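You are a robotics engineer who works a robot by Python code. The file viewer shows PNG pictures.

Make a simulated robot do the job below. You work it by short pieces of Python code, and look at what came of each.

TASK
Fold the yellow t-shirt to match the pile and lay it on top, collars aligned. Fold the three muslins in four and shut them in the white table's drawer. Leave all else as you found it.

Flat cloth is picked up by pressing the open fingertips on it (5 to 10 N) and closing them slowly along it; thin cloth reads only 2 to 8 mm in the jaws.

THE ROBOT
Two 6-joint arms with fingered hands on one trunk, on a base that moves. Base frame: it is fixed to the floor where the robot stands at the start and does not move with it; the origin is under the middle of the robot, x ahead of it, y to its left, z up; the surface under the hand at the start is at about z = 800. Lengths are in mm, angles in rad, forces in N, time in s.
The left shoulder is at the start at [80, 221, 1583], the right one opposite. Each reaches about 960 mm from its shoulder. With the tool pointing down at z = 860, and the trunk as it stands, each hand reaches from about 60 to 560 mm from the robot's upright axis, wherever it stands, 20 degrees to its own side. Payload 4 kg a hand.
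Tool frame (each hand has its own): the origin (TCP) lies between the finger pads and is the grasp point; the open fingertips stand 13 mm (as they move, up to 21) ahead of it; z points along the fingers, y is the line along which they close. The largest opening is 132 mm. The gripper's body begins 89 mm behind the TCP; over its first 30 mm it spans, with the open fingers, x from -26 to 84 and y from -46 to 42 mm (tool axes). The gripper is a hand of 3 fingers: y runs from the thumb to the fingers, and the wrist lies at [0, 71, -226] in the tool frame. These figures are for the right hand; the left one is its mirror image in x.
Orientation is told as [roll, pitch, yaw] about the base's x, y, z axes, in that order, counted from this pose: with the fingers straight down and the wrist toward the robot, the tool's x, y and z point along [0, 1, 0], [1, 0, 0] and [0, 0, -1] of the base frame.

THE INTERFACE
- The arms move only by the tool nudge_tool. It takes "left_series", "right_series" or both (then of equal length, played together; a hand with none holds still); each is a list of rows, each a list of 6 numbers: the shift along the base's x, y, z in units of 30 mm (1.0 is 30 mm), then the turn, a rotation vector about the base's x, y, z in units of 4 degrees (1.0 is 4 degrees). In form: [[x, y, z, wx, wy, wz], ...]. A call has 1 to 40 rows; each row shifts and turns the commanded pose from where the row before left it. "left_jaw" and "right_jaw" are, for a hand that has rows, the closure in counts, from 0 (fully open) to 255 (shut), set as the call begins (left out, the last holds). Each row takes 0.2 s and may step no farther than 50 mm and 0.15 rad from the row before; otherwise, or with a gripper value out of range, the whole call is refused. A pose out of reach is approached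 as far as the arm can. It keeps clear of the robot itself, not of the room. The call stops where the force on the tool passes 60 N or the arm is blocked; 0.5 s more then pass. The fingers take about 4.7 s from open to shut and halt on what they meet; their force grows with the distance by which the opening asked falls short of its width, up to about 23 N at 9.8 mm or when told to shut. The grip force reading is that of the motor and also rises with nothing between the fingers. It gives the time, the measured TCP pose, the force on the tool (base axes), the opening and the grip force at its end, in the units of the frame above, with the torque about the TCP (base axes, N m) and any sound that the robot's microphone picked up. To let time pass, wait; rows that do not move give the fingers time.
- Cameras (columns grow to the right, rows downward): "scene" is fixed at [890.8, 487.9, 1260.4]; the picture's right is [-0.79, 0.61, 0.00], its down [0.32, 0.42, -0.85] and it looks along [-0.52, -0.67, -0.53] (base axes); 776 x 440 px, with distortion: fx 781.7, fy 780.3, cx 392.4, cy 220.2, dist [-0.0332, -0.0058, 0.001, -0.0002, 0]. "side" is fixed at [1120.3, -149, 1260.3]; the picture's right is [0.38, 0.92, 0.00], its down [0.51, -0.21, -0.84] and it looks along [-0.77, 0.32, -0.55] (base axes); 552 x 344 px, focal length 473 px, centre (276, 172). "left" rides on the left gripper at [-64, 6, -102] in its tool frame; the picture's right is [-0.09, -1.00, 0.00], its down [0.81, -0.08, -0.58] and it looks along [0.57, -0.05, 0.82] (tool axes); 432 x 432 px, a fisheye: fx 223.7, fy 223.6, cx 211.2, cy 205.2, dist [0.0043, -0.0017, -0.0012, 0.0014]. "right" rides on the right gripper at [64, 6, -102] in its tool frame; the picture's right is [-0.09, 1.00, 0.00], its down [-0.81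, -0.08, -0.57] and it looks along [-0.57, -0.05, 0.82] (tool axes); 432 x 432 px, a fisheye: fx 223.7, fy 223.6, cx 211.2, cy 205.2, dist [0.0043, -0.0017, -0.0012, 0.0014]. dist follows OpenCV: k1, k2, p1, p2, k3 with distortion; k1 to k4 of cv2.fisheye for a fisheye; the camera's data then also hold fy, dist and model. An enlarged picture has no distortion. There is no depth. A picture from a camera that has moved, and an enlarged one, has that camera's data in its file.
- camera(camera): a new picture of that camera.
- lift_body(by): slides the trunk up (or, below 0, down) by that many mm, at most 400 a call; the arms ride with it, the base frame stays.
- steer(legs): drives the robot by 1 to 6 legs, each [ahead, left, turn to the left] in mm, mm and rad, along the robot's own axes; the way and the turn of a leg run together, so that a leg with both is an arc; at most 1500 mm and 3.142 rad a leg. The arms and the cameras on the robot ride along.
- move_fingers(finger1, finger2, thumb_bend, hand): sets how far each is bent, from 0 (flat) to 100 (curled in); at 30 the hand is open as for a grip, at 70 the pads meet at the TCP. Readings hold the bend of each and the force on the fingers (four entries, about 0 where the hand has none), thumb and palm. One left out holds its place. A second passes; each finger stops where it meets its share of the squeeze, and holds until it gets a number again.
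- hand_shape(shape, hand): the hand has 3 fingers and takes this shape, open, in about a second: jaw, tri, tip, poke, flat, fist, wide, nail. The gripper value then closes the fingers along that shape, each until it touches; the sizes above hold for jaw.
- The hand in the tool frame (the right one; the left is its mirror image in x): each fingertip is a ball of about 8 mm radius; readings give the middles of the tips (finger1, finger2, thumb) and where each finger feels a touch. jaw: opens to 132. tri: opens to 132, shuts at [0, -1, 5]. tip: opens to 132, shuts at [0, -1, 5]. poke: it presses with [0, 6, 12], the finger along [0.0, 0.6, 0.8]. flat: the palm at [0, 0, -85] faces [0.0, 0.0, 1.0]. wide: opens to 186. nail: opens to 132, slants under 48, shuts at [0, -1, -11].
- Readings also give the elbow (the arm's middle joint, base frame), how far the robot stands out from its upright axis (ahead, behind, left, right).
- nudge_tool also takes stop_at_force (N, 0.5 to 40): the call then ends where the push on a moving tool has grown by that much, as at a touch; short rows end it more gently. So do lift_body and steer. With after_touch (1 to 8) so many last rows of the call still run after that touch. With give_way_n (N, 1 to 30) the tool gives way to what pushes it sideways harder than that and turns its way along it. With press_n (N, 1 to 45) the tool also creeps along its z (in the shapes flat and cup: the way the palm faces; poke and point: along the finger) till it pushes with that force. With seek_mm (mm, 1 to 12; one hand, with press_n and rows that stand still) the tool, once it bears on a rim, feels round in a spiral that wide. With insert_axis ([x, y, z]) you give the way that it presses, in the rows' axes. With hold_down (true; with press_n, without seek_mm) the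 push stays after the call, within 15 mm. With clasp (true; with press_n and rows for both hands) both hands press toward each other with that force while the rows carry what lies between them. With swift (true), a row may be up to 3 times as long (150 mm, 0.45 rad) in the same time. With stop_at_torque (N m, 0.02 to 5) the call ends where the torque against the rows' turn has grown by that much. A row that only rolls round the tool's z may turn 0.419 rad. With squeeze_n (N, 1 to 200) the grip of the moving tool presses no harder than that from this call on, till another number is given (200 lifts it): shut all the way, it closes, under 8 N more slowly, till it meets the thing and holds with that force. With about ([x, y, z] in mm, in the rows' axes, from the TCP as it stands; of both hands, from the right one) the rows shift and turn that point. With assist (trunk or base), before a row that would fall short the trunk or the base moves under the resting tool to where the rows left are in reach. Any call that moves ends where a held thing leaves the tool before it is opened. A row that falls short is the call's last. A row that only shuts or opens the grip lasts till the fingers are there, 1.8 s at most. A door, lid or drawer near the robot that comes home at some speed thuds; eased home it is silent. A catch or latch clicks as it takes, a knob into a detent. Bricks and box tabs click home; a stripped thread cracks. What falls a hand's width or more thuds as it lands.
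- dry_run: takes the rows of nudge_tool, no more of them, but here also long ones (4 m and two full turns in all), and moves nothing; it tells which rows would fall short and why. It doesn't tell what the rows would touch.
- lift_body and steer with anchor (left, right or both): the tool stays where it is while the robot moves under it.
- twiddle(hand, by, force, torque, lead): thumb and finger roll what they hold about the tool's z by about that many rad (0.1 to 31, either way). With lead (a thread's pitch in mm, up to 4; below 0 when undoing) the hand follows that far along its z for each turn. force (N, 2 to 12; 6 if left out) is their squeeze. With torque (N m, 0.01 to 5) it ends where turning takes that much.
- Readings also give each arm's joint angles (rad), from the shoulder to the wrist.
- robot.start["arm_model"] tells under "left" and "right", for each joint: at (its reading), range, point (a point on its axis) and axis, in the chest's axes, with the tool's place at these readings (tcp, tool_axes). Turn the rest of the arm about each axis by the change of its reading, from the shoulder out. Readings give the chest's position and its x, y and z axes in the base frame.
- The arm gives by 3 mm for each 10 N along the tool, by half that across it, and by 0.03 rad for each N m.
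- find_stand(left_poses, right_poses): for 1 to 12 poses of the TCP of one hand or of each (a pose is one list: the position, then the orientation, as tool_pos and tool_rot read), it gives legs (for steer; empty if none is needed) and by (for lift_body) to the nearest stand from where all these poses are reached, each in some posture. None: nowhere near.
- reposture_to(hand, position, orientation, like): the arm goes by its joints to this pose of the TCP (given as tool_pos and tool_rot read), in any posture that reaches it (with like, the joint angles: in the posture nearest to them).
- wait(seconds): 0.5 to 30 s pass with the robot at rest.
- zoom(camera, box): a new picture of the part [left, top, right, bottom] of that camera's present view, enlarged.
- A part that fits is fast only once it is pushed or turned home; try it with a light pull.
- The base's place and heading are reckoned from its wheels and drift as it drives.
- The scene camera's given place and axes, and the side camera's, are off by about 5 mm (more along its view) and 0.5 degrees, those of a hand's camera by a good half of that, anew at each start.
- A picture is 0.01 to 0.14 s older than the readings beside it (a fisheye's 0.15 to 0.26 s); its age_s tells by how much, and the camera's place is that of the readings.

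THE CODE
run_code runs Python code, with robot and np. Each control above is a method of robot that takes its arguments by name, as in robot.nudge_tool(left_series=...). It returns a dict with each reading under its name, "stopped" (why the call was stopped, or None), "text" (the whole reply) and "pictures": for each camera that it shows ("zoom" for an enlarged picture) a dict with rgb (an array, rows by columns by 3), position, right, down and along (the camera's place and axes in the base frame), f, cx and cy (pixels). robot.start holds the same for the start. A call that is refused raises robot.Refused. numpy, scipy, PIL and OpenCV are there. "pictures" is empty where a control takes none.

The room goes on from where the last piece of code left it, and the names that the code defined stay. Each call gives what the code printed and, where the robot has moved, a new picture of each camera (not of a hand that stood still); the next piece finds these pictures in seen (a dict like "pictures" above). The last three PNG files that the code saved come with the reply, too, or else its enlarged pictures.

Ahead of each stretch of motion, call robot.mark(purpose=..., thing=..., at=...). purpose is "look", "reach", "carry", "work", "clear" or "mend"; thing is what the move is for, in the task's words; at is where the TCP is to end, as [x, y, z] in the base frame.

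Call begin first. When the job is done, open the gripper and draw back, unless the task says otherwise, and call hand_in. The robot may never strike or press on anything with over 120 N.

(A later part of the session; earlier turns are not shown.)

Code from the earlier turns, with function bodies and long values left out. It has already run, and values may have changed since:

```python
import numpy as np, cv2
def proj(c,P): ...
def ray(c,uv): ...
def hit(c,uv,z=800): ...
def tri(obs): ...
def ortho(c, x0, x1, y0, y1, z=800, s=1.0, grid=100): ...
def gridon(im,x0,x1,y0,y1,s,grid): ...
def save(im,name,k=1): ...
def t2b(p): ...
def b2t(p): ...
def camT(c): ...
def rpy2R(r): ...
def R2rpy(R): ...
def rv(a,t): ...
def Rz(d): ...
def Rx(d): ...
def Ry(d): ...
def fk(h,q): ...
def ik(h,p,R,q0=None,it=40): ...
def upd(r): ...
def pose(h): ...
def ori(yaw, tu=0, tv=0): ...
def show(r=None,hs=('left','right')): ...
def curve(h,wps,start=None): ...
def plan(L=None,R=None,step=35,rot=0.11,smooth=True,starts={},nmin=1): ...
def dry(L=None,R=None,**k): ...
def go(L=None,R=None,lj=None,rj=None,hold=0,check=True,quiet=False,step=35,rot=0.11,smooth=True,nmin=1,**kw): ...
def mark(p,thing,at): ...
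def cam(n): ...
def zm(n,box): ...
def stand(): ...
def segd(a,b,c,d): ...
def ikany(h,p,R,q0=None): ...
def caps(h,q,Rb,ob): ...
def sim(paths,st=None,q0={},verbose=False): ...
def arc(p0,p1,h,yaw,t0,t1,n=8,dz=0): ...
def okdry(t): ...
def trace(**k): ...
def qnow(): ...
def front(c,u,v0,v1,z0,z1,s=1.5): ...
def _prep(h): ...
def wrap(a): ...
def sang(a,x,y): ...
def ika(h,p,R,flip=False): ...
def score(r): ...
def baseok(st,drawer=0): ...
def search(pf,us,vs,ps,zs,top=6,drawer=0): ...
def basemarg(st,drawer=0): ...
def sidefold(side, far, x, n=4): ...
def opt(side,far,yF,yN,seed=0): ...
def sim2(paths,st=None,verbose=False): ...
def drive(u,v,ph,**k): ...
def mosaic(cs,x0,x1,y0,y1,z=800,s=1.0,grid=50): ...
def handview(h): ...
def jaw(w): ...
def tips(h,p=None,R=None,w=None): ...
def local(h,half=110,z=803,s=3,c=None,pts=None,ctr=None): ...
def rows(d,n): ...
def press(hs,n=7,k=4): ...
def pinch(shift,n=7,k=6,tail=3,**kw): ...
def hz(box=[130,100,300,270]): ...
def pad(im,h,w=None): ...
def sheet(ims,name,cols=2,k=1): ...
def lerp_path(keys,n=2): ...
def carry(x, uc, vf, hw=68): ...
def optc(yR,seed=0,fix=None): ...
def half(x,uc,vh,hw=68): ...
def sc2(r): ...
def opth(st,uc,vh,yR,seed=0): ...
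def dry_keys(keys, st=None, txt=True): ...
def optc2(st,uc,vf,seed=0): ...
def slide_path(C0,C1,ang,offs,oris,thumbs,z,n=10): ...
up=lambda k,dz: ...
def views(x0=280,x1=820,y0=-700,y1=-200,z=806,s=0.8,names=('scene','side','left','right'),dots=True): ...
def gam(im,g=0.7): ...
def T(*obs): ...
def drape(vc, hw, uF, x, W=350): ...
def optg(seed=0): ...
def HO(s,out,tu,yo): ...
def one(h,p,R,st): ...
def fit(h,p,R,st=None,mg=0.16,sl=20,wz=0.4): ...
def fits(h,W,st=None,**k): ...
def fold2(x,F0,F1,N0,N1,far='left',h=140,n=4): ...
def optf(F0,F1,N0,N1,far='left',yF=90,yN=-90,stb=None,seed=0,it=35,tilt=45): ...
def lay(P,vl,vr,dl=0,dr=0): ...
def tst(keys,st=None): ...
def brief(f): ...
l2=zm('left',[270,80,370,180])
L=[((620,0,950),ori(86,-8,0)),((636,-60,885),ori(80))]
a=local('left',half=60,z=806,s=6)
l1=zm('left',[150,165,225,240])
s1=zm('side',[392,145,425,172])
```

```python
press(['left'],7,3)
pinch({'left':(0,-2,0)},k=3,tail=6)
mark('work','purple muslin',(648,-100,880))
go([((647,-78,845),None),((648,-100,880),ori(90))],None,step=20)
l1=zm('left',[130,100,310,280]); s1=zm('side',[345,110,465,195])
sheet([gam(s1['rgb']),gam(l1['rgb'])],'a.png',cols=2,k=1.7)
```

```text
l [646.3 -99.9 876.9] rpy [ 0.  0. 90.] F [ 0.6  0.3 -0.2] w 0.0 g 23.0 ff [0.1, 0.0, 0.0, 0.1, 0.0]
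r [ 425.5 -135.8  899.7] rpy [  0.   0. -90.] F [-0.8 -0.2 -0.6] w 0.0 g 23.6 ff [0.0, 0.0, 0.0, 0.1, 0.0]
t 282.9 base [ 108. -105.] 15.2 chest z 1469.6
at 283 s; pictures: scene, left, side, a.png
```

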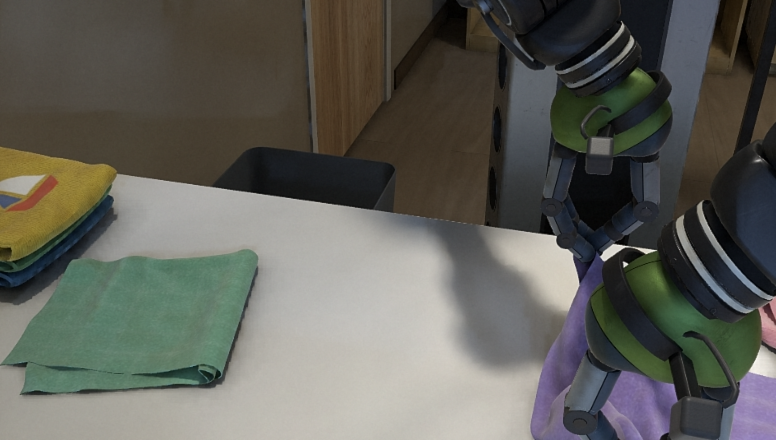

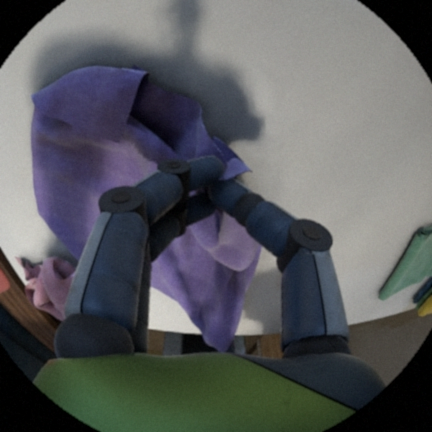

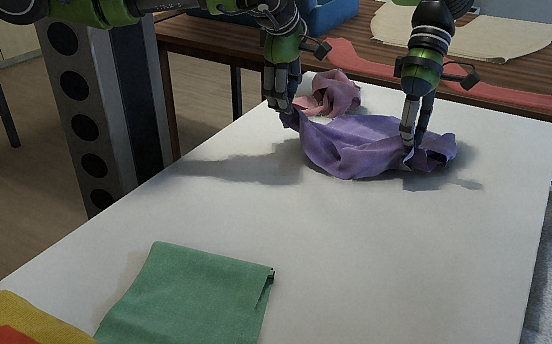

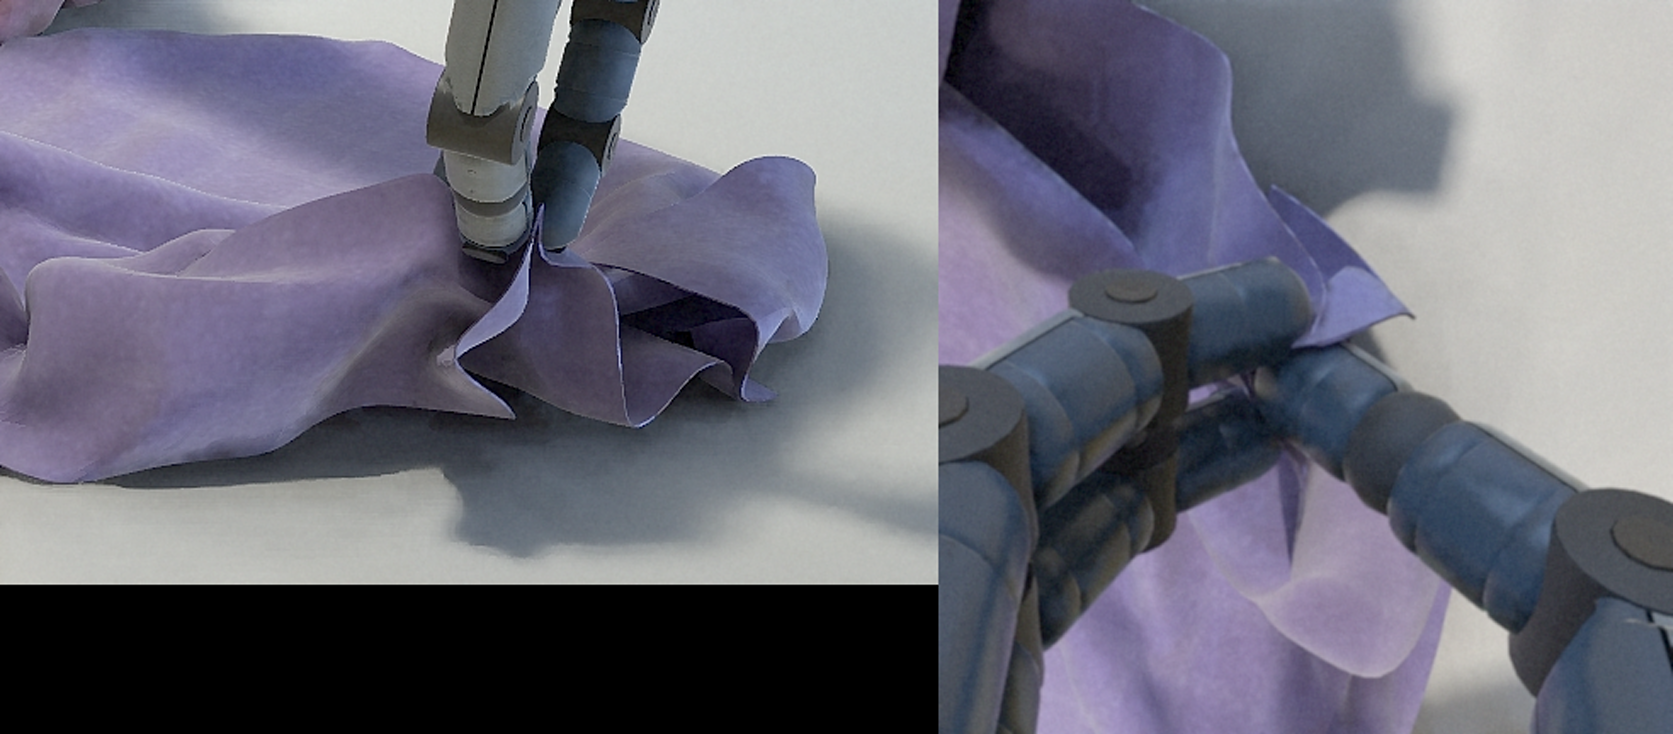

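```python
def dr(P,c,th,half=148,dl=0,dr_=0,sl=0,sr=0):
    # P rows: (s,z,yawL,yawR,tilt along n of wrist, outward tilt)
    e=np.array([np.cos(np.radians(th)),np.sin(np.radians(th))]); n=np.array([e[1],-e[0]])
    L=[];R=[]
    for s,z,yl,yr,tn,o in P:
        pl=np.array(c)+n*(s+sl)+e*half; pr=np.array(c)+n*(s+sr)-e*half
        tl=n*tn+e*o; tr=n*tn-e*o
        L.append(((pl[0],pl[1],z+dl),ori(yl,tl[0],tl[1]))); R.append(((pr[0],pr[1],z+dr_),ori(yr,tr[0],tr[1])))
    return L,R
def chk(L,R,st=None,sts=None):
    st=st or stand()
    L=fits('left',L,st); R=fits('right',R,st)
    plan(L,R,starts=sts or {}); return L,R,sim2(trace(),st)
from scipy.spatial.transform import Rotation as Ro
def dev(A,B): return [round(np.degrees((a[1]*b[1].inv()).magnitude())) if hasattr(a[1],'inv') else round(np.degrees(Ro.from_matrix(a[1]@b[1].T).magnitude())) for a,b in zip(A,B)]
for th,c in [(45,(560,-215)),(60,(570,-215)),(75,(570,-205))]:
    yl=th+90; yr=min(th-80,-55)
    P=[(70,1165,yl,yr,-15,8),(75,1140,yl,yr,-15,8),(45,1103,yl,yr,-14,8),(-42,1063,yl,yr,-6,8),(-127,1031,yl,yr,0,8),(-165,1010,yl,yr,0,8),(-172,957,yl,yr,0,8),(-157,937,yl,yr,0,8),(-107,915,yl,yr,-5,6),(-62,875,yl,th-85,-10,5),(-45,829,yl,th-85,-12,5)]
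    L,R=dr(P,c,th,dl=-15)
    L=[((660,-130,1000),ori(110,-12,0))]+L; R=[((450,-240,1020),ori(-75,0,-5))]+R
    L2,R2,r=chk(L,R); print(th,r,dev(L,L2),dev(R,R2))
```

```text
fit r [ 450 -240 1020] [ -1.  22. -52.]
  fit r [ 505. -369. 1165.] [ 67.   5. -67.]
  fit r [ 508. -373. 1140.] [ 61.   8. -73.]
  fit r [ 487. -351. 1103.] [  7. -74. -16.]
  fit r [ 426. -290. 1063.] [  -2.   38. -112.]
  fit r [ 366. -230. 1031.] [-33. -43. -38.]
  fit r [ 339. -203. 1010.] [-16.  46. -77.]
  fit r [ 334. -198.  957.] [ -3.  16. -22.]
  fit r [ 380. -244.  915.] [-4. -1. -2.]
  fit r [ 412. -276.  875.] [-4. -4. -3.]
  fit r [ 424. -288.  829.] [-4.  1.  0.]
45 {'slack': 65, 'marg': -0.2, 'gap': 27, 'body': -55, 'vmin': -584, 'zlow': 878} [0, 0, 0, 0, 0, 0, 0, 0, 0, 0, 0, 0] [56, 95, 96, 76, 118, 67, 92, 27, 2, 5, 7, 4]
  fit l [ 705. -122. 1150.] [  1.  -4. -11.]
  fit l [ 709. -124. 1125.] [  0.  -2. -10.]
  fit l [ 683. -109. 1088.] [-0. -2. -9.]
  fit l [ 608.  -66. 1048.] [-0. -2. -9.]
  fit l [ 534.  -23. 1016.] [-0. -1. -8.]
  fit l [501.  -4. 995.] [-1. -1. -5.]
  fit r [ 450 -240 1020] [ -1.  22. -52.]
  fit r [ 557. -378. 1165.] [ 51.  -9. -52.]
  fit r [ 561. -381. 1140.] [ 45. -14. -50.]
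  fit r [ 535. -366. 1103.] [ 42.   5. -66.]
  fit r [ 460. -322. 1063.] [   8.   41. -113.]
  fit r [ 386. -280. 1031.] [-40. -52. -38.]
  fit r [ 353. -261. 1010.] [-40. -42. -30.]
  fit r [ 347. -257.  957.] [-38.   1. -24.]
  fit r [ 360. -265.  937.] [-17.   3. -20.]
  fit r [ 403. -290.  915.] [-17.  -4.  -5.]
  fit r [ 442. -312.  875.] [-11. -11.  -5.]
  fit r [ 457. -321.  829.] [-9. -5. -3.]
60 {'slack': 65, 'marg': -0.12, 'gap': 84, 'body': -12, 'vmin': -572, 'zlow': 878} [0, 12, 11, 9, 9, 8, 5, 2, 1, 1, 0, 0] [56, 74, 69, 79, 121, 76, 66, 45, 27, 18, 16, 11]
  fit l [ 676.  -80. 1150.] [-1.  0.  9.]
  fit l [ 681.  -81. 1125.] [-1. -0.  9.]
  fit l [ 652.  -74. 1088.] [-1.  0.  8.]
  fit l [ 568.  -51. 1048.] [-0. -0.  8.]
  fit l [ 486.  -29. 1016.] [-0. -0.  8.]
  fit l [449. -19. 995.] [ 0. -0.  7.]
  fit l [442. -18. 942.] [ 1. -0.  6.]
  fit l [457. -21. 922.] [ 1. -1.  6.]
  fit l [505. -34. 900.] [ 0. -1.  5.]
  fit l [548. -46. 860.] [ 0. -0.  3.]
  fit r [ 450 -240 1020] [ -1.  22. -52.]
  fit r [ 599. -366. 1165.] [ 36. -12. -45.]
  fit r [ 604. -367. 1140.] [ 30. -16. -42.]
  fit r [ 575. -360. 1103.] [ 29. -12. -46.]
  fit r [ 491. -337. 1063.] [ 17.  34. -97.]
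  fit r [ 409. -315. 1031.] [  41.   31. -113.]
  fit r [ 372. -305. 1010.] [-51. -12. -43.]
  fit r [ 366. -303.  957.] [-42.  -3. -28.]
  fit r [ 380. -307.  937.] [-28.  -5. -17.]
  fit r [ 428. -320.  915.] [-25.  -6.  -8.]
  fit r [ 472. -332.  875.] [-13. -16.  -3.]
  fit r [ 488. -336.  829.] [-9. -9. -1.]
75 {'slack': 65, 'marg': -1.0, 'gap': 71, 'body': -55, 'vmin': -547, 'zlow': 878} [0, 9, 9, 9, 8, 8, 7, 6, 6, 5, 4, 2] [56, 59, 54, 56, 104, 125, 68, 51, 33, 27, 21, 13]
at 283 s; pictures: none, as the robot has not moved
```

```python
print({k:v for k,v in robot.start.items() if 'chest' in k or 'trunk' in k or 'lift' in k or 'body' in k})
print(robot.start['text'][:1500] if 'text' in robot.start else '')
brief(fit); brief(sim2)
```

```text
{'trunk travel left (down, up)': [-835.0, 5.0], 'chest position': [4.7, 0.0, 1582.7], 'chest axes': [[1.0, 0.0, -0.003], [0.0, 1.0, 0.0], [0.003, 0.0, 1.0]]}
time: 0.0
left_tool_pos: [512.2, 242.6, 899.1]
left_tool_rot: [0.0, 0.0, 0.0]
left_wrist_force: [0.0, 0.0, 0.0]
left_ft_torque: [0.0, 0.0, 0.0]
left_width: 131.8
left_grasp_force: 0.0
left_shape: jaw
left_bend: [30.0, 30.0, 30.0]
left_finger forces: [0.0, 0.0, 0.0, 0.1, 0.1, 0.0]
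left_fingertips: [[-11.7, 74.3, 5.0], [12.4, 74.5, 5.2], [0.1, -74.8, 3.8]]
left_joint angles: [0.044, 0.396, 0.0, 0.915, -0.031, -2.005, -0.047]
left_elbow: [259.0, 229.0, 1251.0]
right_tool_pos: [541.8, -249.8, 920.2]
right_tool_rot: [0.0, 0.002, 0.0]
right_wrist_force: [0.0, 0.0, 0.0]
right_ft_torque: [0.0, 0.0, 0.0]
right_width: 131.8
right_grasp_force: 0.0
right_shape: jaw
right_bend: [30.0, 30.0, 30.0]
right_finger forces: [0.0, 0.0, 0.0, 0.1, 0.1, 0.1]
right_fingertips: [[12.2, 73.8, 5.6], [-11.3, 74.4, 4.7], [0.7, -75.2, 3.8]]
right_joint angles: [0.054, 0.483, 0.0, 0.84, -0.038, -2.018, -0.059]
right_elbow: [288.0, -232.0, 1268.0]
trunk travel left (down, up): [-835.0, 5.0]
robot x, y, heading: [0.5, 1.1, 0.005]
stands out: [670.0, 290.0, 300.0, 300.0]
chest position: [4.7, 0.0, 1582.7]
chest axes: [[1.0, 0.0, -0.003], [0.0, 1.0, 0.0], [0.003, 0.0, 1.0]]
== fit ('h', 'p', 'R', 'st', 'mg', 'sl', 'wz', 'r') ('stand', 'np', 'zeros', 'minimize', 'dict', 'vstack', 'eye', 'linalg', 'norm', 'x', 'print', 'round', 'degrees', 'Rot', 'from_rotvec', 'as_matrix')
<MAKE_CELL h> <MAKE_CELL p> <MAKE_CELL R> <MAKE_CELL st> <MAKE_CELL mg> <MAKE_CELL sl> <MAKE_CELL wz> <MAKE_CELL viol> st <COPY> <TO_BOOL> <POP_JUMP_ to L1> stand + NULL <CALL> st R h mg p sl st <BUILD_TUP> <LOAD_CONS> <MAKE_FUNC> <SET_FUNCT closure> viol viol np zeros + NULL|self 3 <CALL> <CALL> 0 <COMPARE_O bool(==)> <POP_JUMP_ to L2> R <RETURN_VA> minimize + NULL viol wz <BUILD_TUP> <LOAD_CONS> <MAKE_FUNC> <SET_FUNCT closure> np zeros + NULL|self 3 <CALL> 'Nelder-Mead' dict + NULL np vstack + NULL|self np zeros + NULL|self 3 <CALL> 0.2 np eye + NULL|self 3 <CALL> <BINARY_OP *> <BUILD_LIS> <CALL> 0.003 0.0001 ('initial_simplex', 'xatol', 'fatol') <CALL_KW> ('method', 'options') <CALL_KW> r np linalg norm + NULL|self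 r x <CALL> 0.05 <COMPARE_O bool(>)> <POP_JUMP_ to L3> print + NULL '  fit' h 0 <BINARY_SU> np round + NULL|self p <CALL> np degrees + NULL|self r x <CALL> round + NULL|self <CALL> <CALL> Rot from_rotvec + NULL|self r x <CALL> as_matrix + NULL|self <CALL> R <BINARY_OP @> <RETURN_VA>
== sim2 ('paths', 'st', 'verbose') ('_sim2', 'tuple')
_sim2 + NULL paths, st <POP_JUMP_ to L1> None verbose <CALL> <RETURN_VA> tuple + NULL st <CALL> verbose <CALL> <RETURN_VA>
at 283 s; pictures: none, as the robot has not moved
```

```python
import types
import time
t0=time.time()
print(one('right',np.array([500,-150,1100.]),ori(-90),(0,0,0,1580)))
def yset(h,p,st,tu=0,tv=0):
    s=''
    for y in range(0,241,15):
        m,sl,b=one(h,np.array(p,float),ori(-y if h=='right' else y,tu,tv),st)
        s+='#' if (m>0.12 and sl>15 and b>-5) else ('+' if (m>0.03 and sl>5 and b>-15) else '.')
    return s
print(' '*24+'0  45 90 135180225')
for cz in (1470,1580):
  for p in [(300,-150,1000),(400,-150,1030),(500,-150,1100),(560,-150,1150),(300,0,1000),(400,0,1030),(500,0,1100),(560,0,1150),(400,-280,1030),(500,-280,1140)]:
    print(cz,str(p).ljust(18),yset('right',p,(0,0,0,cz)),' tu-20',yset('right',p,(0,0,0,cz),-20,0),' tv-20',yset('right',p,(0,0,0,cz),0,-20),' tv+20',yset('right',p,(0,0,0,cz),0,20))
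print(time.time()-t0)
```

```text
(np.float64(0.10672371149645454), np.float64(228.77793806881743), np.float64(75.52442084531157))
                        0  45 90 135180225
1470 (300, -150, 1000)  ......+++++.+++#.  tu-20 ....++++++++++++#  tv-20 .......###++.++++  tv+20 ......+#++.+###..
1470 (400, -150, 1030)  .......####.+###+  tu-20 .....+###++.+####  tv-20 .......####..###+  tv+20 .......+###.+###.
1470 (500, -150, 1100)  ........###..##+.  tu-20 ......+####.+####  tv-20 .......###+.+##+.  tv+20 ........+##+.+##+
1470 (560, -150, 1150)  ........+##..##+.  tu-20 ......+####..####  tv-20 .......###+.+##+.  tv+20 .........+#+.+##+
1470 (300, 0, 1000)     ....+####.####+..  tu-20 ...#####++#####..  tv-20 ....#####++#####.  tv+20 .....+##+.+##+...
1470 (400, 0, 1030)     .....+###+.####..  tu-20 ....#####.+#####.  tv-20 ....+#####.#####.  tv+20 ......+##+.+##+..
1470 (500, 0, 1100)     ......+##+.+###..  tu-20 .....#####.+####+  tv-20 .....####+.####+.  tv+20 .......+##..##+..
1470 (560, 0, 1150)     ......+###..##+..  tu-20 .....+####..####+  tv-20 .....+###+.+###..  tv+20 ........+#+.+##+.
1470 (400, -280, 1030)  ........+###+.###  tu-20 .......###+++.++#  tv-20 .........###+.###  tv+20 ........####.+###
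1470 (500, -280, 1140)  ..........+#..#+.  tu-20 ........####..###  tv-20 .........+#..++..  tv+20 ..........+#+.+##
1580 (300, -150, 1000)  .....######.#####  tu-20 .+########+######  tv-20 ......######.####  tv+20 ....+#####.#####.
1580 (400, -150, 1030)  .....+#####.#####  tu-20 ...+#######.#####  tv-20 ......######.####  tv+20 .....+####+.#####
1580 (500, -150, 1100)  ......+####.+####  tu-20 ....+######.#####  tv-20 ......#####..####  tv+20 ......+####.+####
1580 (560, -150, 1150)  ......+####..####  tu-20 .....+#####.+####  tv-20 ......+####..####  tv+20 .......####..####
1580 (300, 0, 1000)     ...######.######.  tu-20 .#######.#######+  tv-20 ..+#######.######  tv+20 ...+####+.####+..
1580 (400, 0, 1030)     ....#####+.#####+  tu-20 ..#######.#######  tv-20 ...+######.######  tv+20 ....+####..####+.
1580 (500, 0, 1100)     ....+#####.+####+  tu-20 ...+######.######  tv-20 ....+#####.+#####  tv+20 .....+####.+####.
1580 (560, 0, 1150)     .....+####.+####+  tu-20 ....######.+#####  tv-20 ....+#####.+#####  tv+20 ......####..####+
1580 (400, -280, 1030)  .......#####+.###  tu-20 .....+##++.+#.###  tv-20 ........#####.+##  tv+20 ......+#####.####
1580 (500, -280, 1140)  ........####..###  tu-20 ......+#####+.###  tv-20 ........####..###  tv+20 ........####..###
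0.6551015377044678
at 283 s; pictures: none, as the robot has not moved
```

```python
import contextlib
def mk(th,c,ph,yr_hi=-72):
    yl=th+95; yr=min(th-80,yr_hi+ph)
    P=[(65,1165,yl,yr,-15,0),(70,1135,yl,yr,-15,0),(42,1100,yl,yr,-14,0),(-42,1060,yl,yr,-6,0),(-127,1028,yl,yr,0,0),(-165,1007,yl,yr,0,0),(-172,955,yl,yr,0,0),(-157,935,yl,yr,0,0),(-107,912,yl,(yr+th-80)/2,-5,0),(-62,885,yl,th-80,-10,0),(-45,829,yl,th-80,-12,0)]
    L,R=dr(P,c,th,dl=-15)
    tb=Ry(0)
    def lean(W,deg):
        a=np.radians(ph); ax=np.array([np.sin(a),-np.cos(a),0])
        return [(p,Ro.from_rotvec(ax*np.radians(deg)*np.clip((p[2]-830)/200,0,1)).as_matrix()@r) for p,r in W]
    return lean(L,12),lean(R,18)
res=[]
for ph in (-10,-20,-30):
  for thr in (30,40,50):
    for cu,cv in [(500,-170),(520,-170),(500,-130)]:
      for v0 in (-104,-60):
        th=ph+thr; n=np.array([np.sin(np.radians(th)),-np.cos(np.radians(th))]); c=np.array([cu,cv])+88*n
        st=(108,v0,ph,1580); L,R=mk(th,c,ph)
        ms=[one('left',np.array(p),r,st) for p,r in L]+[one('right',np.array(p),r,st) for p,r in R]; ms=np.array(ms)
        res.append((round(min(ms[:,0].min(),0.3)+min(0,ms[:,1].min()-20)/200+min(0,ms[:,2].min())/200,2),ph,thr,cu,cv,v0,ms.min(0).round(2).tolist(),round(basemarg(st))))
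for r in sorted(res,reverse=True)[:14]: print(r)
print(ori(-90,-18,0).round(2)); print(mk(0,(0,0),0)[1][0][1].round(2))
```

```text
(np.float64(0.19), -30, 50, 520, -170, -60, [0.19, 48.44, 27.86], 48)
(np.float64(0.18), -30, 50, 520, -170, -104, [0.18, 56.52, 17.61], 48)
(np.float64(0.16), -20, 50, 520, -170, -104, [0.16, 50.97, 31.2], 64)
(np.float64(0.14), -20, 50, 520, -170, -60, [0.14, 42.2, 41.87], 62)
(np.float64(0.14), -20, 50, 500, -170, -60, [0.14, 52.24, 41.62], 62)
(np.float64(0.14), -30, 50, 500, -170, -60, [0.14, 58.37, 22.56], 48)
(np.float64(0.13), -30, 50, 500, -130, -60, [0.13, 65.93, 9.79], 48)
(np.float64(0.13), -30, 50, 500, -130, -104, [0.14, 71.5, -1.08], 48)
(np.float64(0.13), -30, 50, 500, -170, -104, [0.13, 66.56, 8.6], 48)
(np.float64(0.12), -20, 50, 500, -130, -60, [0.12, 60.45, 29.07], 62)
(np.float64(0.12), -30, 40, 520, -170, -60, [0.12, 34.13, 34.43], 48)
(np.float64(0.12), -30, 40, 520, -170, -104, [0.12, 43.37, 24.46], 48)
(np.float64(0.11), -20, 50, 500, -130, -104, [0.11, 66.77, 13.97], 64)
(np.float64(0.11), -20, 50, 500, -170, -104, [0.11, 61.15, 27.66], 64)
[[ 0.95  0.    0.31]
 [ 0.   -1.    0.  ]
 [ 0.31  0.   -0.95]]
[[ 0.95  0.09  0.3 ]
 [ 0.17 -0.95 -0.26]
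 [ 0.26  0.3  -0.92]]
at 283 s; pictures: none, as the robot has not moved
```

```python
ph=-20; th=28; n=np.array([np.sin(np.radians(th)),-np.cos(np.radians(th))]); cP=np.array([515,-165])+88*n
st=(108,-104,ph,1469.6)
print(one('left',*pose('left'),st),one('right',*pose('right'),st))
mark('work','purple muslin',(646,-100,877))
drive(108,-104,ph,anchor='both')
r=upd(robot.lift_body(by=110)); show()
LL,RR=mk(th,cP,ph)
e=np.array([np.cos(np.radians(th)),np.sin(np.radians(th)),0])
pl,pr=pose('left')[0],pose('right')[0]
hl=np.array(LL[0][0])-e*6; hr=np.array(RR[0][0])+e*6
L=fits('left',[((pl+hl)/2+[0,0,25],ori(107,-12,6)),(hl,LL[0][1])]); R=fits('right',[((pr+hr)/2+[0,0,25],ori(-92,-12,8)),(hr,RR[0][1])])
print(hl,hr,sim2(trace(L=L,R=R)))
```

```text
(np.float64(0.5074443516367604), np.float64(175.45046089754862), np.float64(68.44307508373781)) (np.float64(0.5300256413547972), np.float64(233.51529065253453), np.float64(55.37993110241507))
l [646.9 -94.5 876.8] rpy [-0. -0. 91.] F [0.5 0.2 0.7] w 0.0 g 22.8 ff [0.1, 0.0, 0.0, 0.1, 0.0]
r [ 425.8 -132.5  899.7] rpy [ -0.   0. -89.] F [-0.7 -0.5 -0.5] w 0.0 g 23.2 ff [0.0, 0.0, 0.1, 0.1, 0.0]
t 289.0 base [ 104. -102.] -19.7 chest z 1469.6 
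l [647.  -94.4 986.1] rpy [-0. -0. 91.] F [0.7 0.6 0.3] w 0.0 g 23.2 ff [0.0, 0.0, 0.1, 0.0, 0.1]
r [ 426.2 -132.2 1008.8] rpy [ -0.   0. -89.] F [-0.4  0.1 -0.6] w 0.0 g 23.0 ff [0.0, 0.0, 0.0, 0.0, 0.1]
t 291.0 base [ 104. -102.] -19.7 chest z 1580.1 
[ 712.20770729 -233.42601979 1150.        ] [ 461.45059092 -366.75594362 1165.        ] {'slack': 88, 'marg': -1.0, 'gap': 85, 'body': 18, 'vmin': -547, 'zlow': 878}
at 291 s; pictures: scene, right, left, side
```

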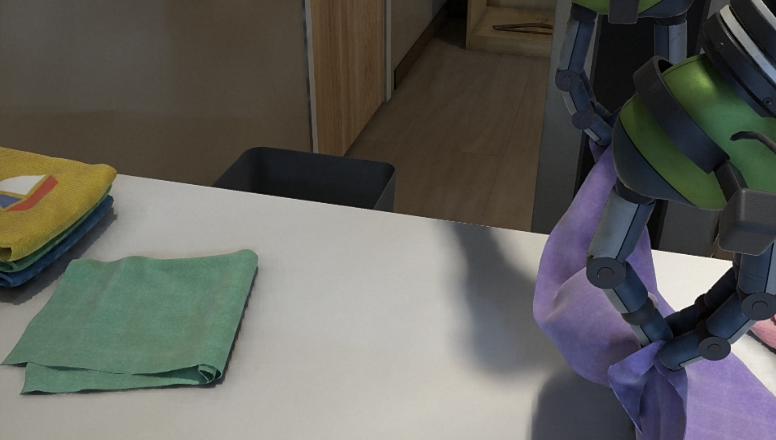

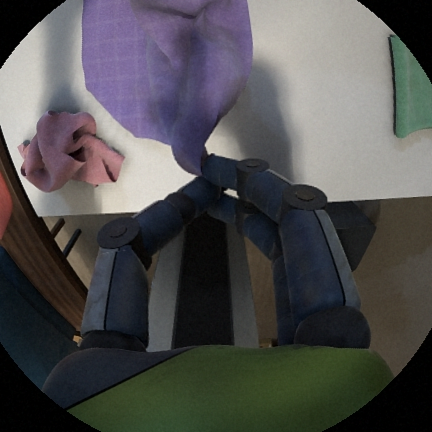

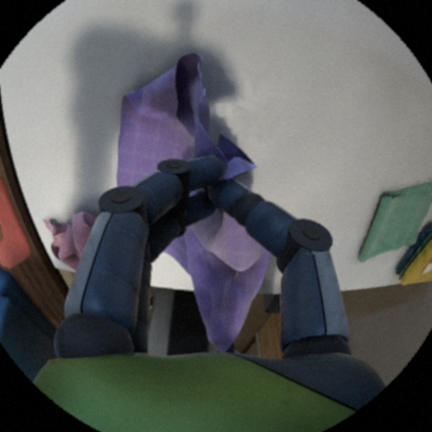

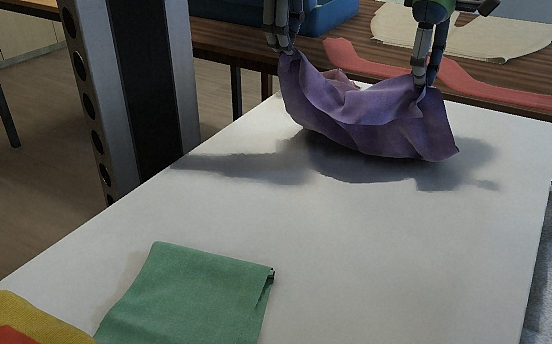

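```python
plan(L,R); 
print(sim2(trace(),None,True))
print(dry(L,R))
```

```text
l [647. -94. 986.] [ 0.09  0.06  0.    1.63  0.67 -1.49  1.85] sl 172 m 0.51 el [ 313.   63. 1209.]
l [ 652. -104. 1006.] [ 0.07  0.05  0.    1.69  0.67 -1.47  1.91] sl 187 m 0.54 el [ 310.   63. 1208.]
l [ 658. -117. 1028.] [ 0.05  0.04  0.    1.76  0.66 -1.43  1.99] sl 203 m 0.57 el [ 307.   62. 1208.]
l [ 665. -132. 1052.] [ 0.02  0.04  0.    1.82  0.63 -1.39  2.07] sl 218 m 0.62 el [ 306.   61. 1208.]
l [ 672. -148. 1075.] [-0.02  0.05  0.    1.87  0.6  -1.33  2.15] sl 232 m 0.68 el [ 307.   59. 1208.]
l [ 681. -166. 1096.] [-0.06  0.05  0.    1.9   0.56 -1.26  2.24] sl 241 m 0.66 el [ 309.   55. 1208.]
l [ 689. -185. 1114.] [-0.08  0.07  0.    1.92  0.55 -1.19  2.32] sl 245 m 0.65 el [ 313.   52. 1209.]
l [ 698. -203. 1129.] [-0.1   0.08  0.    1.92  0.54 -1.12  2.4 ] sl 246 m 0.6 el [ 317.   49. 1210.]
l [ 706. -219. 1141.] [-0.12  0.1   0.    1.92  0.52 -1.05  2.47] sl 245 m 0.53 el [ 321.   45. 1211.]
l [ 712. -233. 1150.] [-0.15  0.11  0.    1.91  0.49 -0.99  2.54] sl 242 m 0.47 el [ 324.   42. 1212.]
r [ 426. -132. 1009.] [-0.74 -0.09  0.    1.85  0.65 -1.49  1.99] sl 229 m 0.52 el [ 111. -335. 1204.]
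r [ 429. -149. 1028.] [-0.71 -0.11  0.    1.93  0.62 -1.53  1.99] sl 250 m 0.47 el [ 104. -338. 1204.]
r [ 432. -170. 1050.] [-0.68 -0.13  0.    2.02  0.59 -1.58  1.99] sl 274 m 0.42 el [  98. -340. 1204.]
r [ 436. -195. 1073.] [-0.63 -0.14  0.    2.11  0.56 -1.64  1.96] sl 299 m 0.37 el [  91. -342. 1204.]
r [ 440. -223. 1095.] [-0.57 -0.16  0.    2.19  0.54 -1.69  1.92] sl 323 m 0.31 el [  86. -342. 1204.]
r [ 444. -254. 1114.] [-0.5  -0.17  0.    2.26  0.52 -1.74  1.87] sl 344 m 0.26 el [  81. -341. 1204.]
r [ 449. -285. 1132.] [-0.45 -0.18  0.    2.32  0.48 -1.78  1.81] sl 362 m 0.22 el [  78. -340. 1205.]
r [ 454. -315. 1146.] [-0.38 -0.18  0.    2.36  0.45 -1.81  1.73] sl 375 m 0.2 el [  76. -338. 1205.]
r [ 458. -343. 1157.] [-0.32 -0.18  0.    2.39  0.43 -1.82  1.66] sl 384 m 0.18 el [  75. -336. 1205.]
r [ 461. -367. 1165.] [-0.26 -0.19  0.    2.41  0.41 -1.83  1.59] sl 390 m 0.16 el [  74. -335. 1205.]
{'slack': 172, 'marg': 0.16, 'gap': 83, 'body': 54, 'vmin': -422, 'zlow': 1053}
9 rows; every row is in reach
left fingertips at the last pose, as now bent (base frame): [[713.0, 253.0, 1146.0], [703.0, 231.0, 1143.0], [716.0, 239.0, 1150.0]]
right fingertips at the last pose, as now bent (base frame): [[602.0, -13.0, 1168.0], [584.0, -26.0, 1158.0], [589.0, -13.0, 1162.0]]
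{'stopped': None, 'text': 'every row is in reach\nleft fingertips at the last pose, as now bent (base frame): [[713.0, 253.0, 1146.0], [703.0, 231.0, 1143.0], [716.0, 239.0, 1150.0]]\nright fingertips at the last pose, as now bent (base frame): [[602.0, -13.0, 1168.0], [584.0, -26.0, 1158.0], [589.0, -13.0, 1162.0]]', 'every row is in reach': '', 'left fingertips at the last pose, as now bent (base frame)': [[713.0, 253.0, 1146.0], [703.0, 231.0, 1143.0], [716.0, 239.0, 1150.0]], 'right fingertips at the last pose, as now bent (base frame)': [[602.0, -13.0, 1168.0], [584.0, -26.0, 1158.0], [589.0, -13.0, 1162.0]], 'pictures': {}}
at 294 s; pictures: scene, side
```

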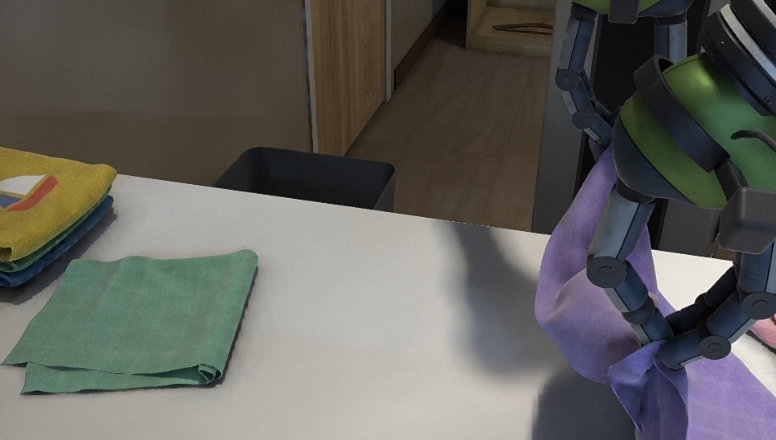

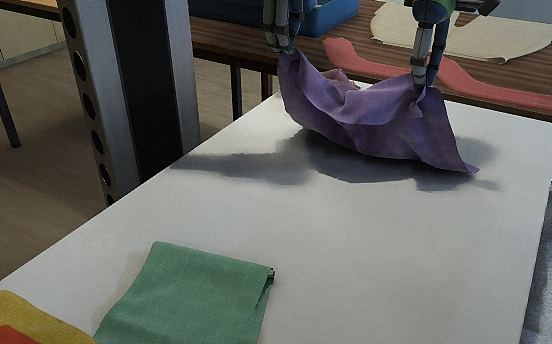

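```python
mark('work','purple muslin',tuple(hl))
go(L,R,step=30,hold=4)
print(np.linalg.norm(pose('left')[0]-pose('right')[0]))
```

```text
l [ 711.6 -233.8 1151.3] rpy [ -6.  25. 120.] F [ 1.   0.7 -1.5] w 0.0 g 23.1 ff [0.0, 0.0, 0.0, 0.0, 0.0]
r [ 461.  -367.8 1165.9] rpy [ 24. -17. -97.] F [-0.7  1.3  0.4] w 0.0 g 22.8 ff [0.1, 0.0, 0.0, 0.0, 0.0]
t 298.0 base [ 104. -102.] -19.7 chest z 1580.0 
284.5246035055667
at 298 s; pictures: scene, right, left, side
```

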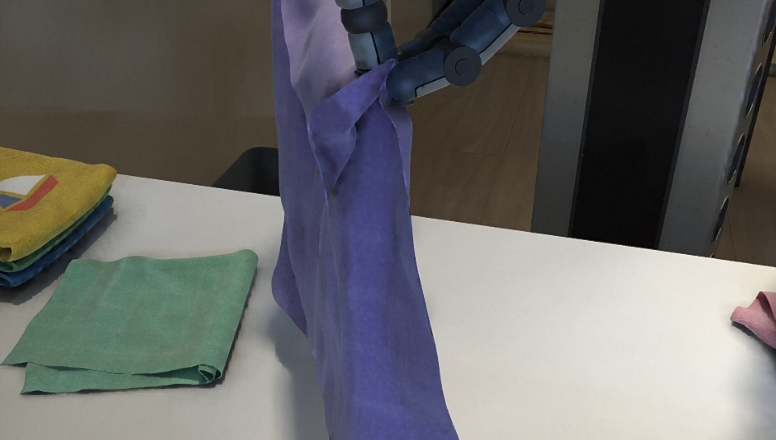

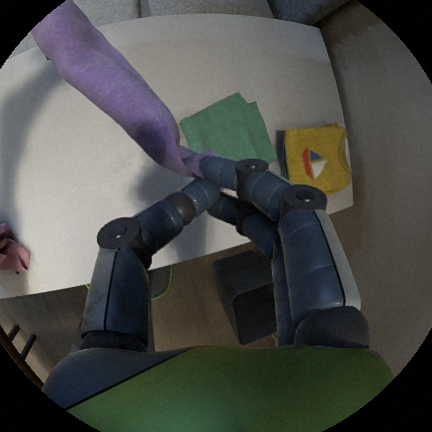

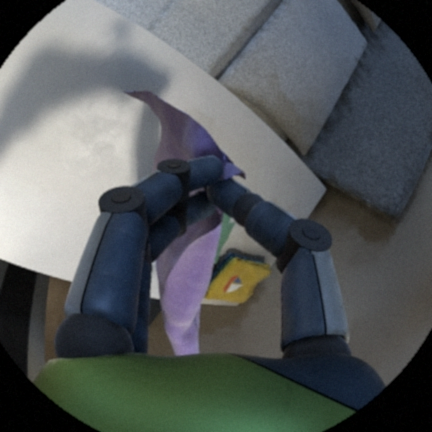

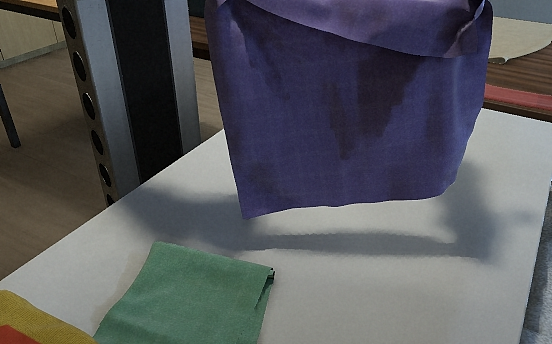

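```python
cs=cam('side'); cc=cam('scene'); cl=cam('left')
s1=zm('side',[195,0,520,230])
save(gam(s1['rgb']),'a.png',k=2)
pl,pr=pose('left')[0],pose('right')[0]
n3=np.array([n[0],n[1],0])
def onp(c,uv,off=0):
    o=np.array(c['position']); d=np.array(ray(c,uv)); d=d if d.ndim==1 else d[1]
    t=((pr+n3*off-o)@n3)/(d@n3); P=o+t*d; return np.round([ (P-pr)@e, P[2]]) 
for nm,uv in [('D',(244,219)),('bot',(340,204)),('bot2',(445,194)),('C?',(456,180)),('strip',(350,44)),('stripB',(440,58)),('Btip',(472,53))]:
    print(nm,onp(cs,uv))
T((cl,(124,92)),(cs,(457,178)))
T((cc,(272,292)),(cs,(244,219)))
print(n,e)
```

```text
D [ 33. 823.]
bot [170. 855.]
bot2 [313. 877.]
C? [323. 901.]
strip [ 165. 1085.]
stripB [ 270. 1070.]
Btip [ 305. 1077.]
[ 743. -185.  885.] [0.7, 0.7]
[ 515. -387.  856.] [1.4, 1.4]
[ 0.46947156 -0.88294759] [0.88294759 0.46947156 0.        ]
at 301 s; pictures: a.png
```

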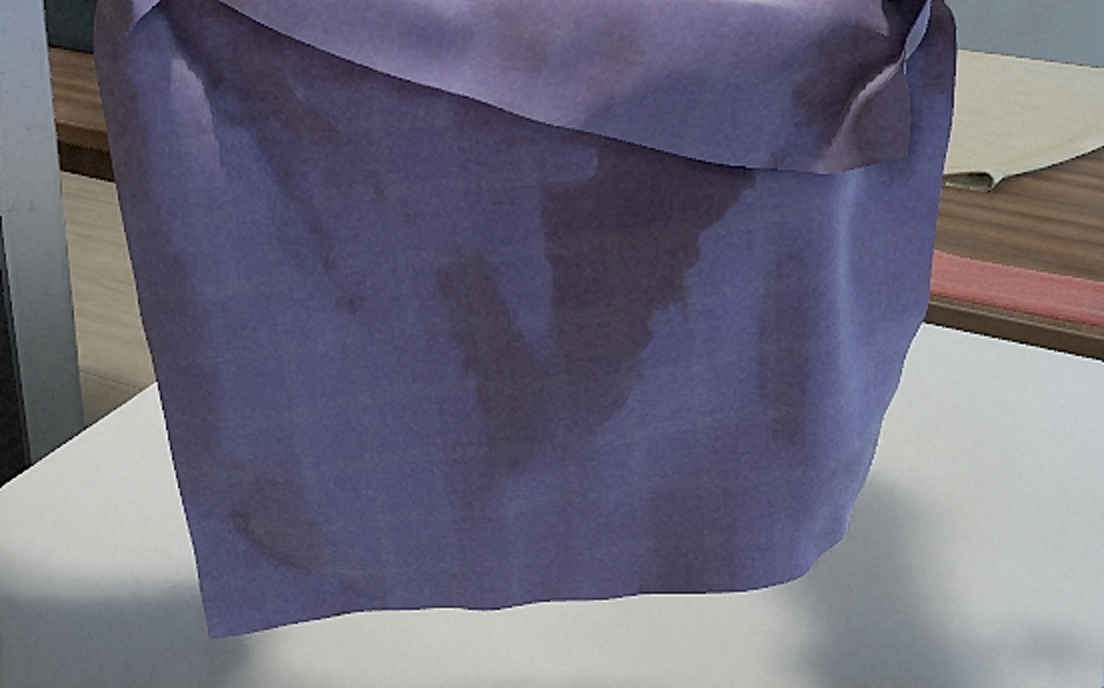

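```python
def lean(W,deg,ph):
    a=np.radians(ph); ax=np.array([np.sin(a),-np.cos(a),0])
    return [(p,Ro.from_rotvec(ax*np.radians(deg)*np.clip((p[2]-830)/200,0,1)).as_matrix()@r) for p,r in W]
yl=th+95; yr=-92
P=[(68,1145,yl,yr,-15,0),(72,1118,yl,yr,-15,0),(42,1085,yl,yr,-14,0),(-42,1047,yl,yr,-6,0),(-120,1015,yl,yr+5,0,0),(-148,990,yl,yr+10,0,0)]
L,R=dr(P,cP,th,half=151,dl=-42); L=lean(L,12,ph); R=lean(R,18,ph)
L2,R2,r=chk(L,R); print(r,dev(L,L2),dev(R,R2))
mark('work','purple muslin',L2[-1][0])
go(L2[:1],R2[:1],step=20,hold=2)
print(np.linalg.norm(pose('left')[0]-pose('right')[0]))
```

```text
{'slack': 186, 'marg': 0.16, 'gap': 152, 'body': 40, 'vmin': -444, 'zlow': 1014} [0, 0, 0, 0, 0, 0] [0, 0, 0, 0, 0, 0]
l [ 721.7 -232.4 1102. ] rpy [ -6.  24. 121.] F [ 0.2  0.9 -1.4] w 0.0 g 23.5 ff [0.0, 0.0, 0.0, 0.0, 0.1]
r [ 455.2 -373.5 1144.6] rpy [ 26. -17. -98.] F [0.3 1.8 1.2] w 0.0 g 23.4 ff [0.0, 0.0, 0.0, 0.0, 0.0]
t 302.8 base [ 104. -102.] -19.7 chest z 1580.0 
304.5599776727073
at 303 s; pictures: scene, right, left, side
```

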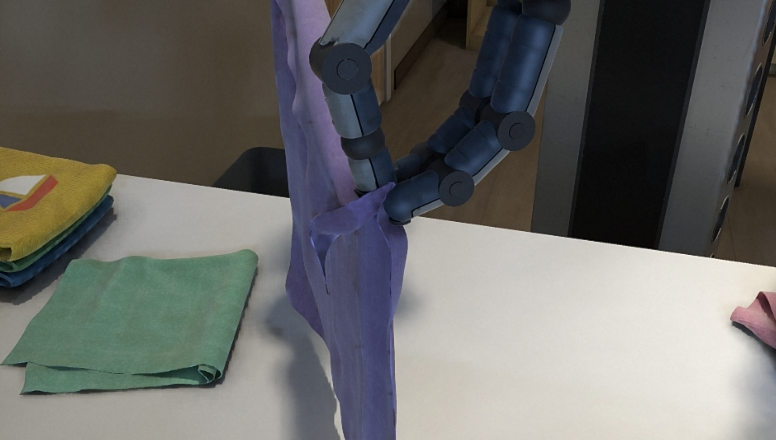

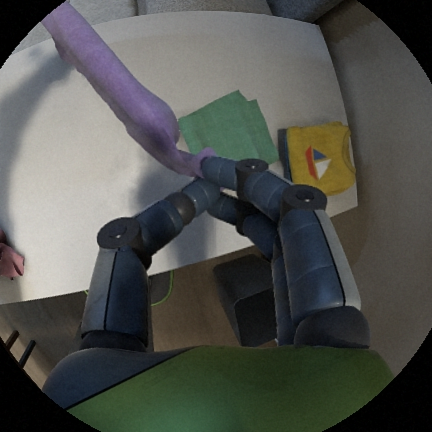

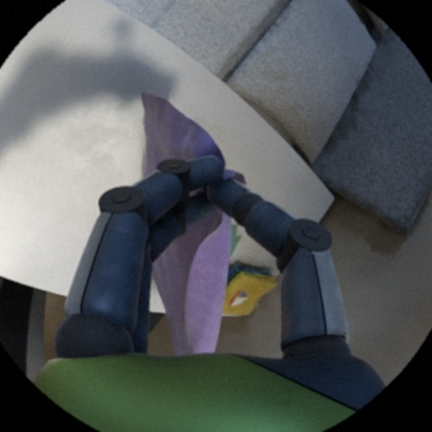

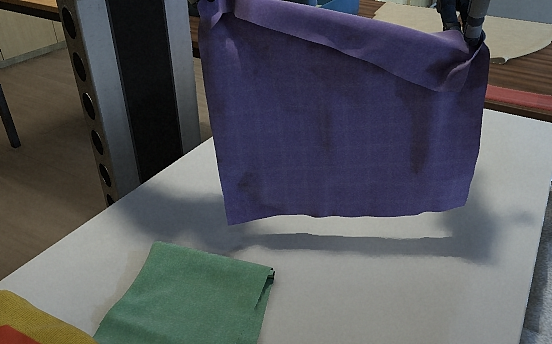

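```python
cs=cam('side'); cc=cam('scene'); cl=cam('left')
T((cl,(142,93)),(cs,(466,206))); T((cc,(286,291)),(cs,(228,226)))
go(L2[1:],R2[1:],step=25,hold=2)
ims=views(300,800,-450,50,z=804,s=1.0,names=('scene','side'))
sheet([gam(i) for i in ims],'a.png',cols=2)
```

```text
[ 764. -205.  857.] [2.0, 2.0]
[ 487. -388.  834.] [0.3, 0.3]
l [619.7 -40.8 948.7] rpy [ -5.   6. 123.] F [ 0.3 -0.2  0.1] w 0.0 g 23.0 ff [0.0, 0.0, 0.0, 0.0, 0.0]
r [ 353.4 -182.2  990.3] rpy [ 13.  -7. -83.] F [-0.2  0.5 -0.2] w 0.0 g 22.9 ff [0.1, 0.0, 0.0, 0.0, 0.0]
t 309.6 base [ 104. -102.] -19.7 chest z 1580.0
at 310 s; pictures: scene, right, left, side, a.png
```

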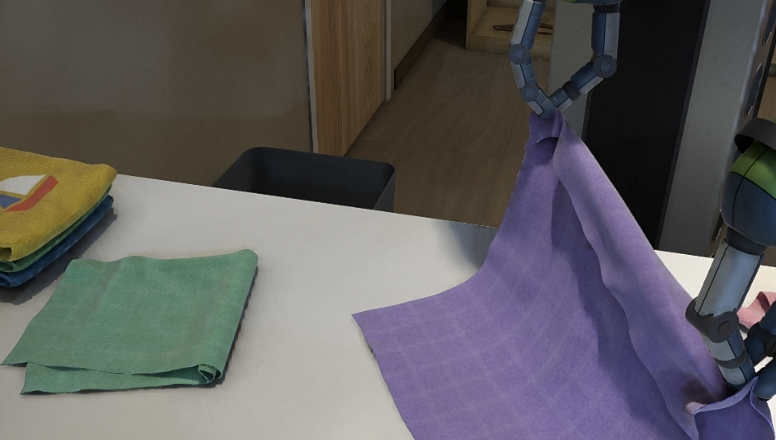

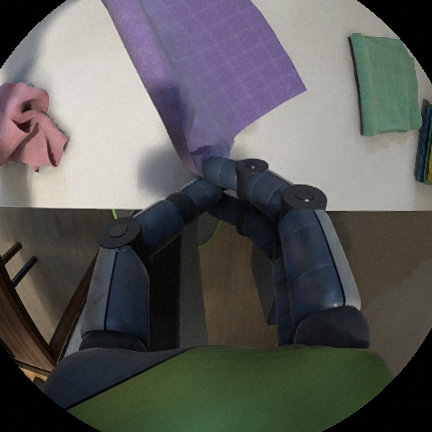

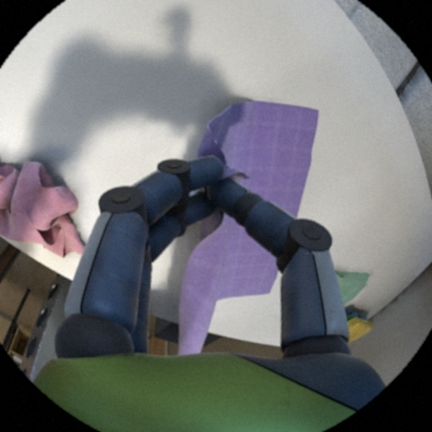

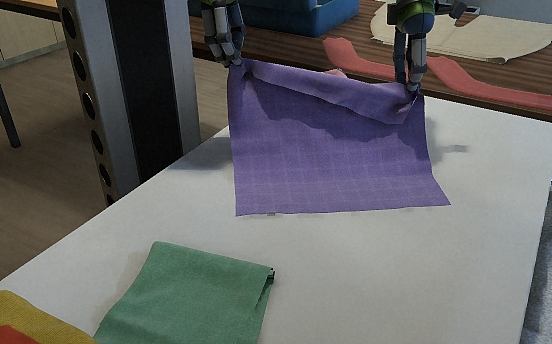

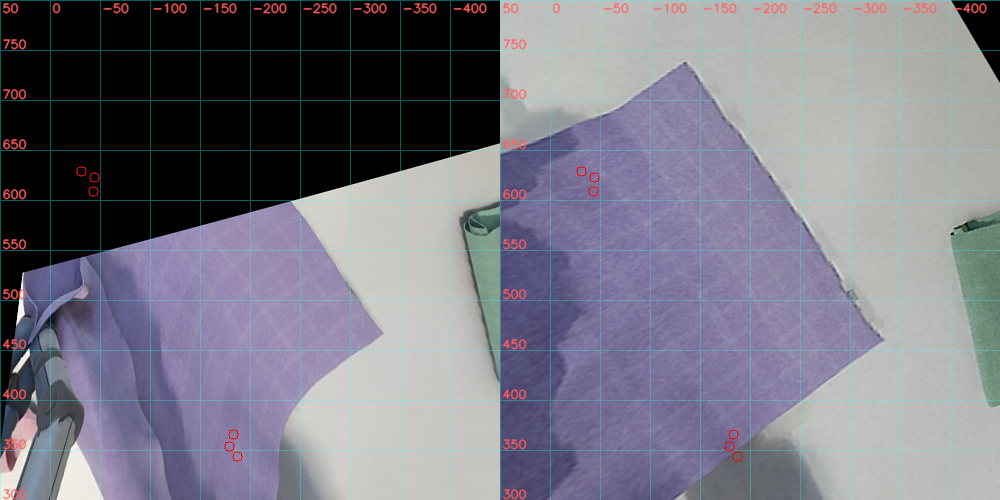

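```python
cs=cam('side'); cc=cam('scene'); cl=cam('left'); cr=cam('right')
print('D',hit(cr,(306,90),803),hit(cc,(352,314),803),hit(cs,(236,216),803))
print('C',hit(cl,(319,110),803),hit(cs,(451,205),803))
s1=zm('side',[215,40,455,190]); c1=zm('scene',[500,80,620,200]); c2=zm('scene',[656,330,776,440])
save(gam(s1['rgb']),'a.png',k=2.5)
sheet([gam(c1['rgb']),gam(c2['rgb'])],'b.png',cols=2,k=1.2)
```

```text
D [ 451.93986998 -334.85749399  803.        ] [ 465.53033595 -332.83883321  803.        ] [ 460.78971779 -332.34879642  803.        ]
C [ 739.15488627 -137.43289941  803.        ] [ 739.51771847 -135.0855585   803.        ]
at 314 s; pictures: a.png, b.png
```

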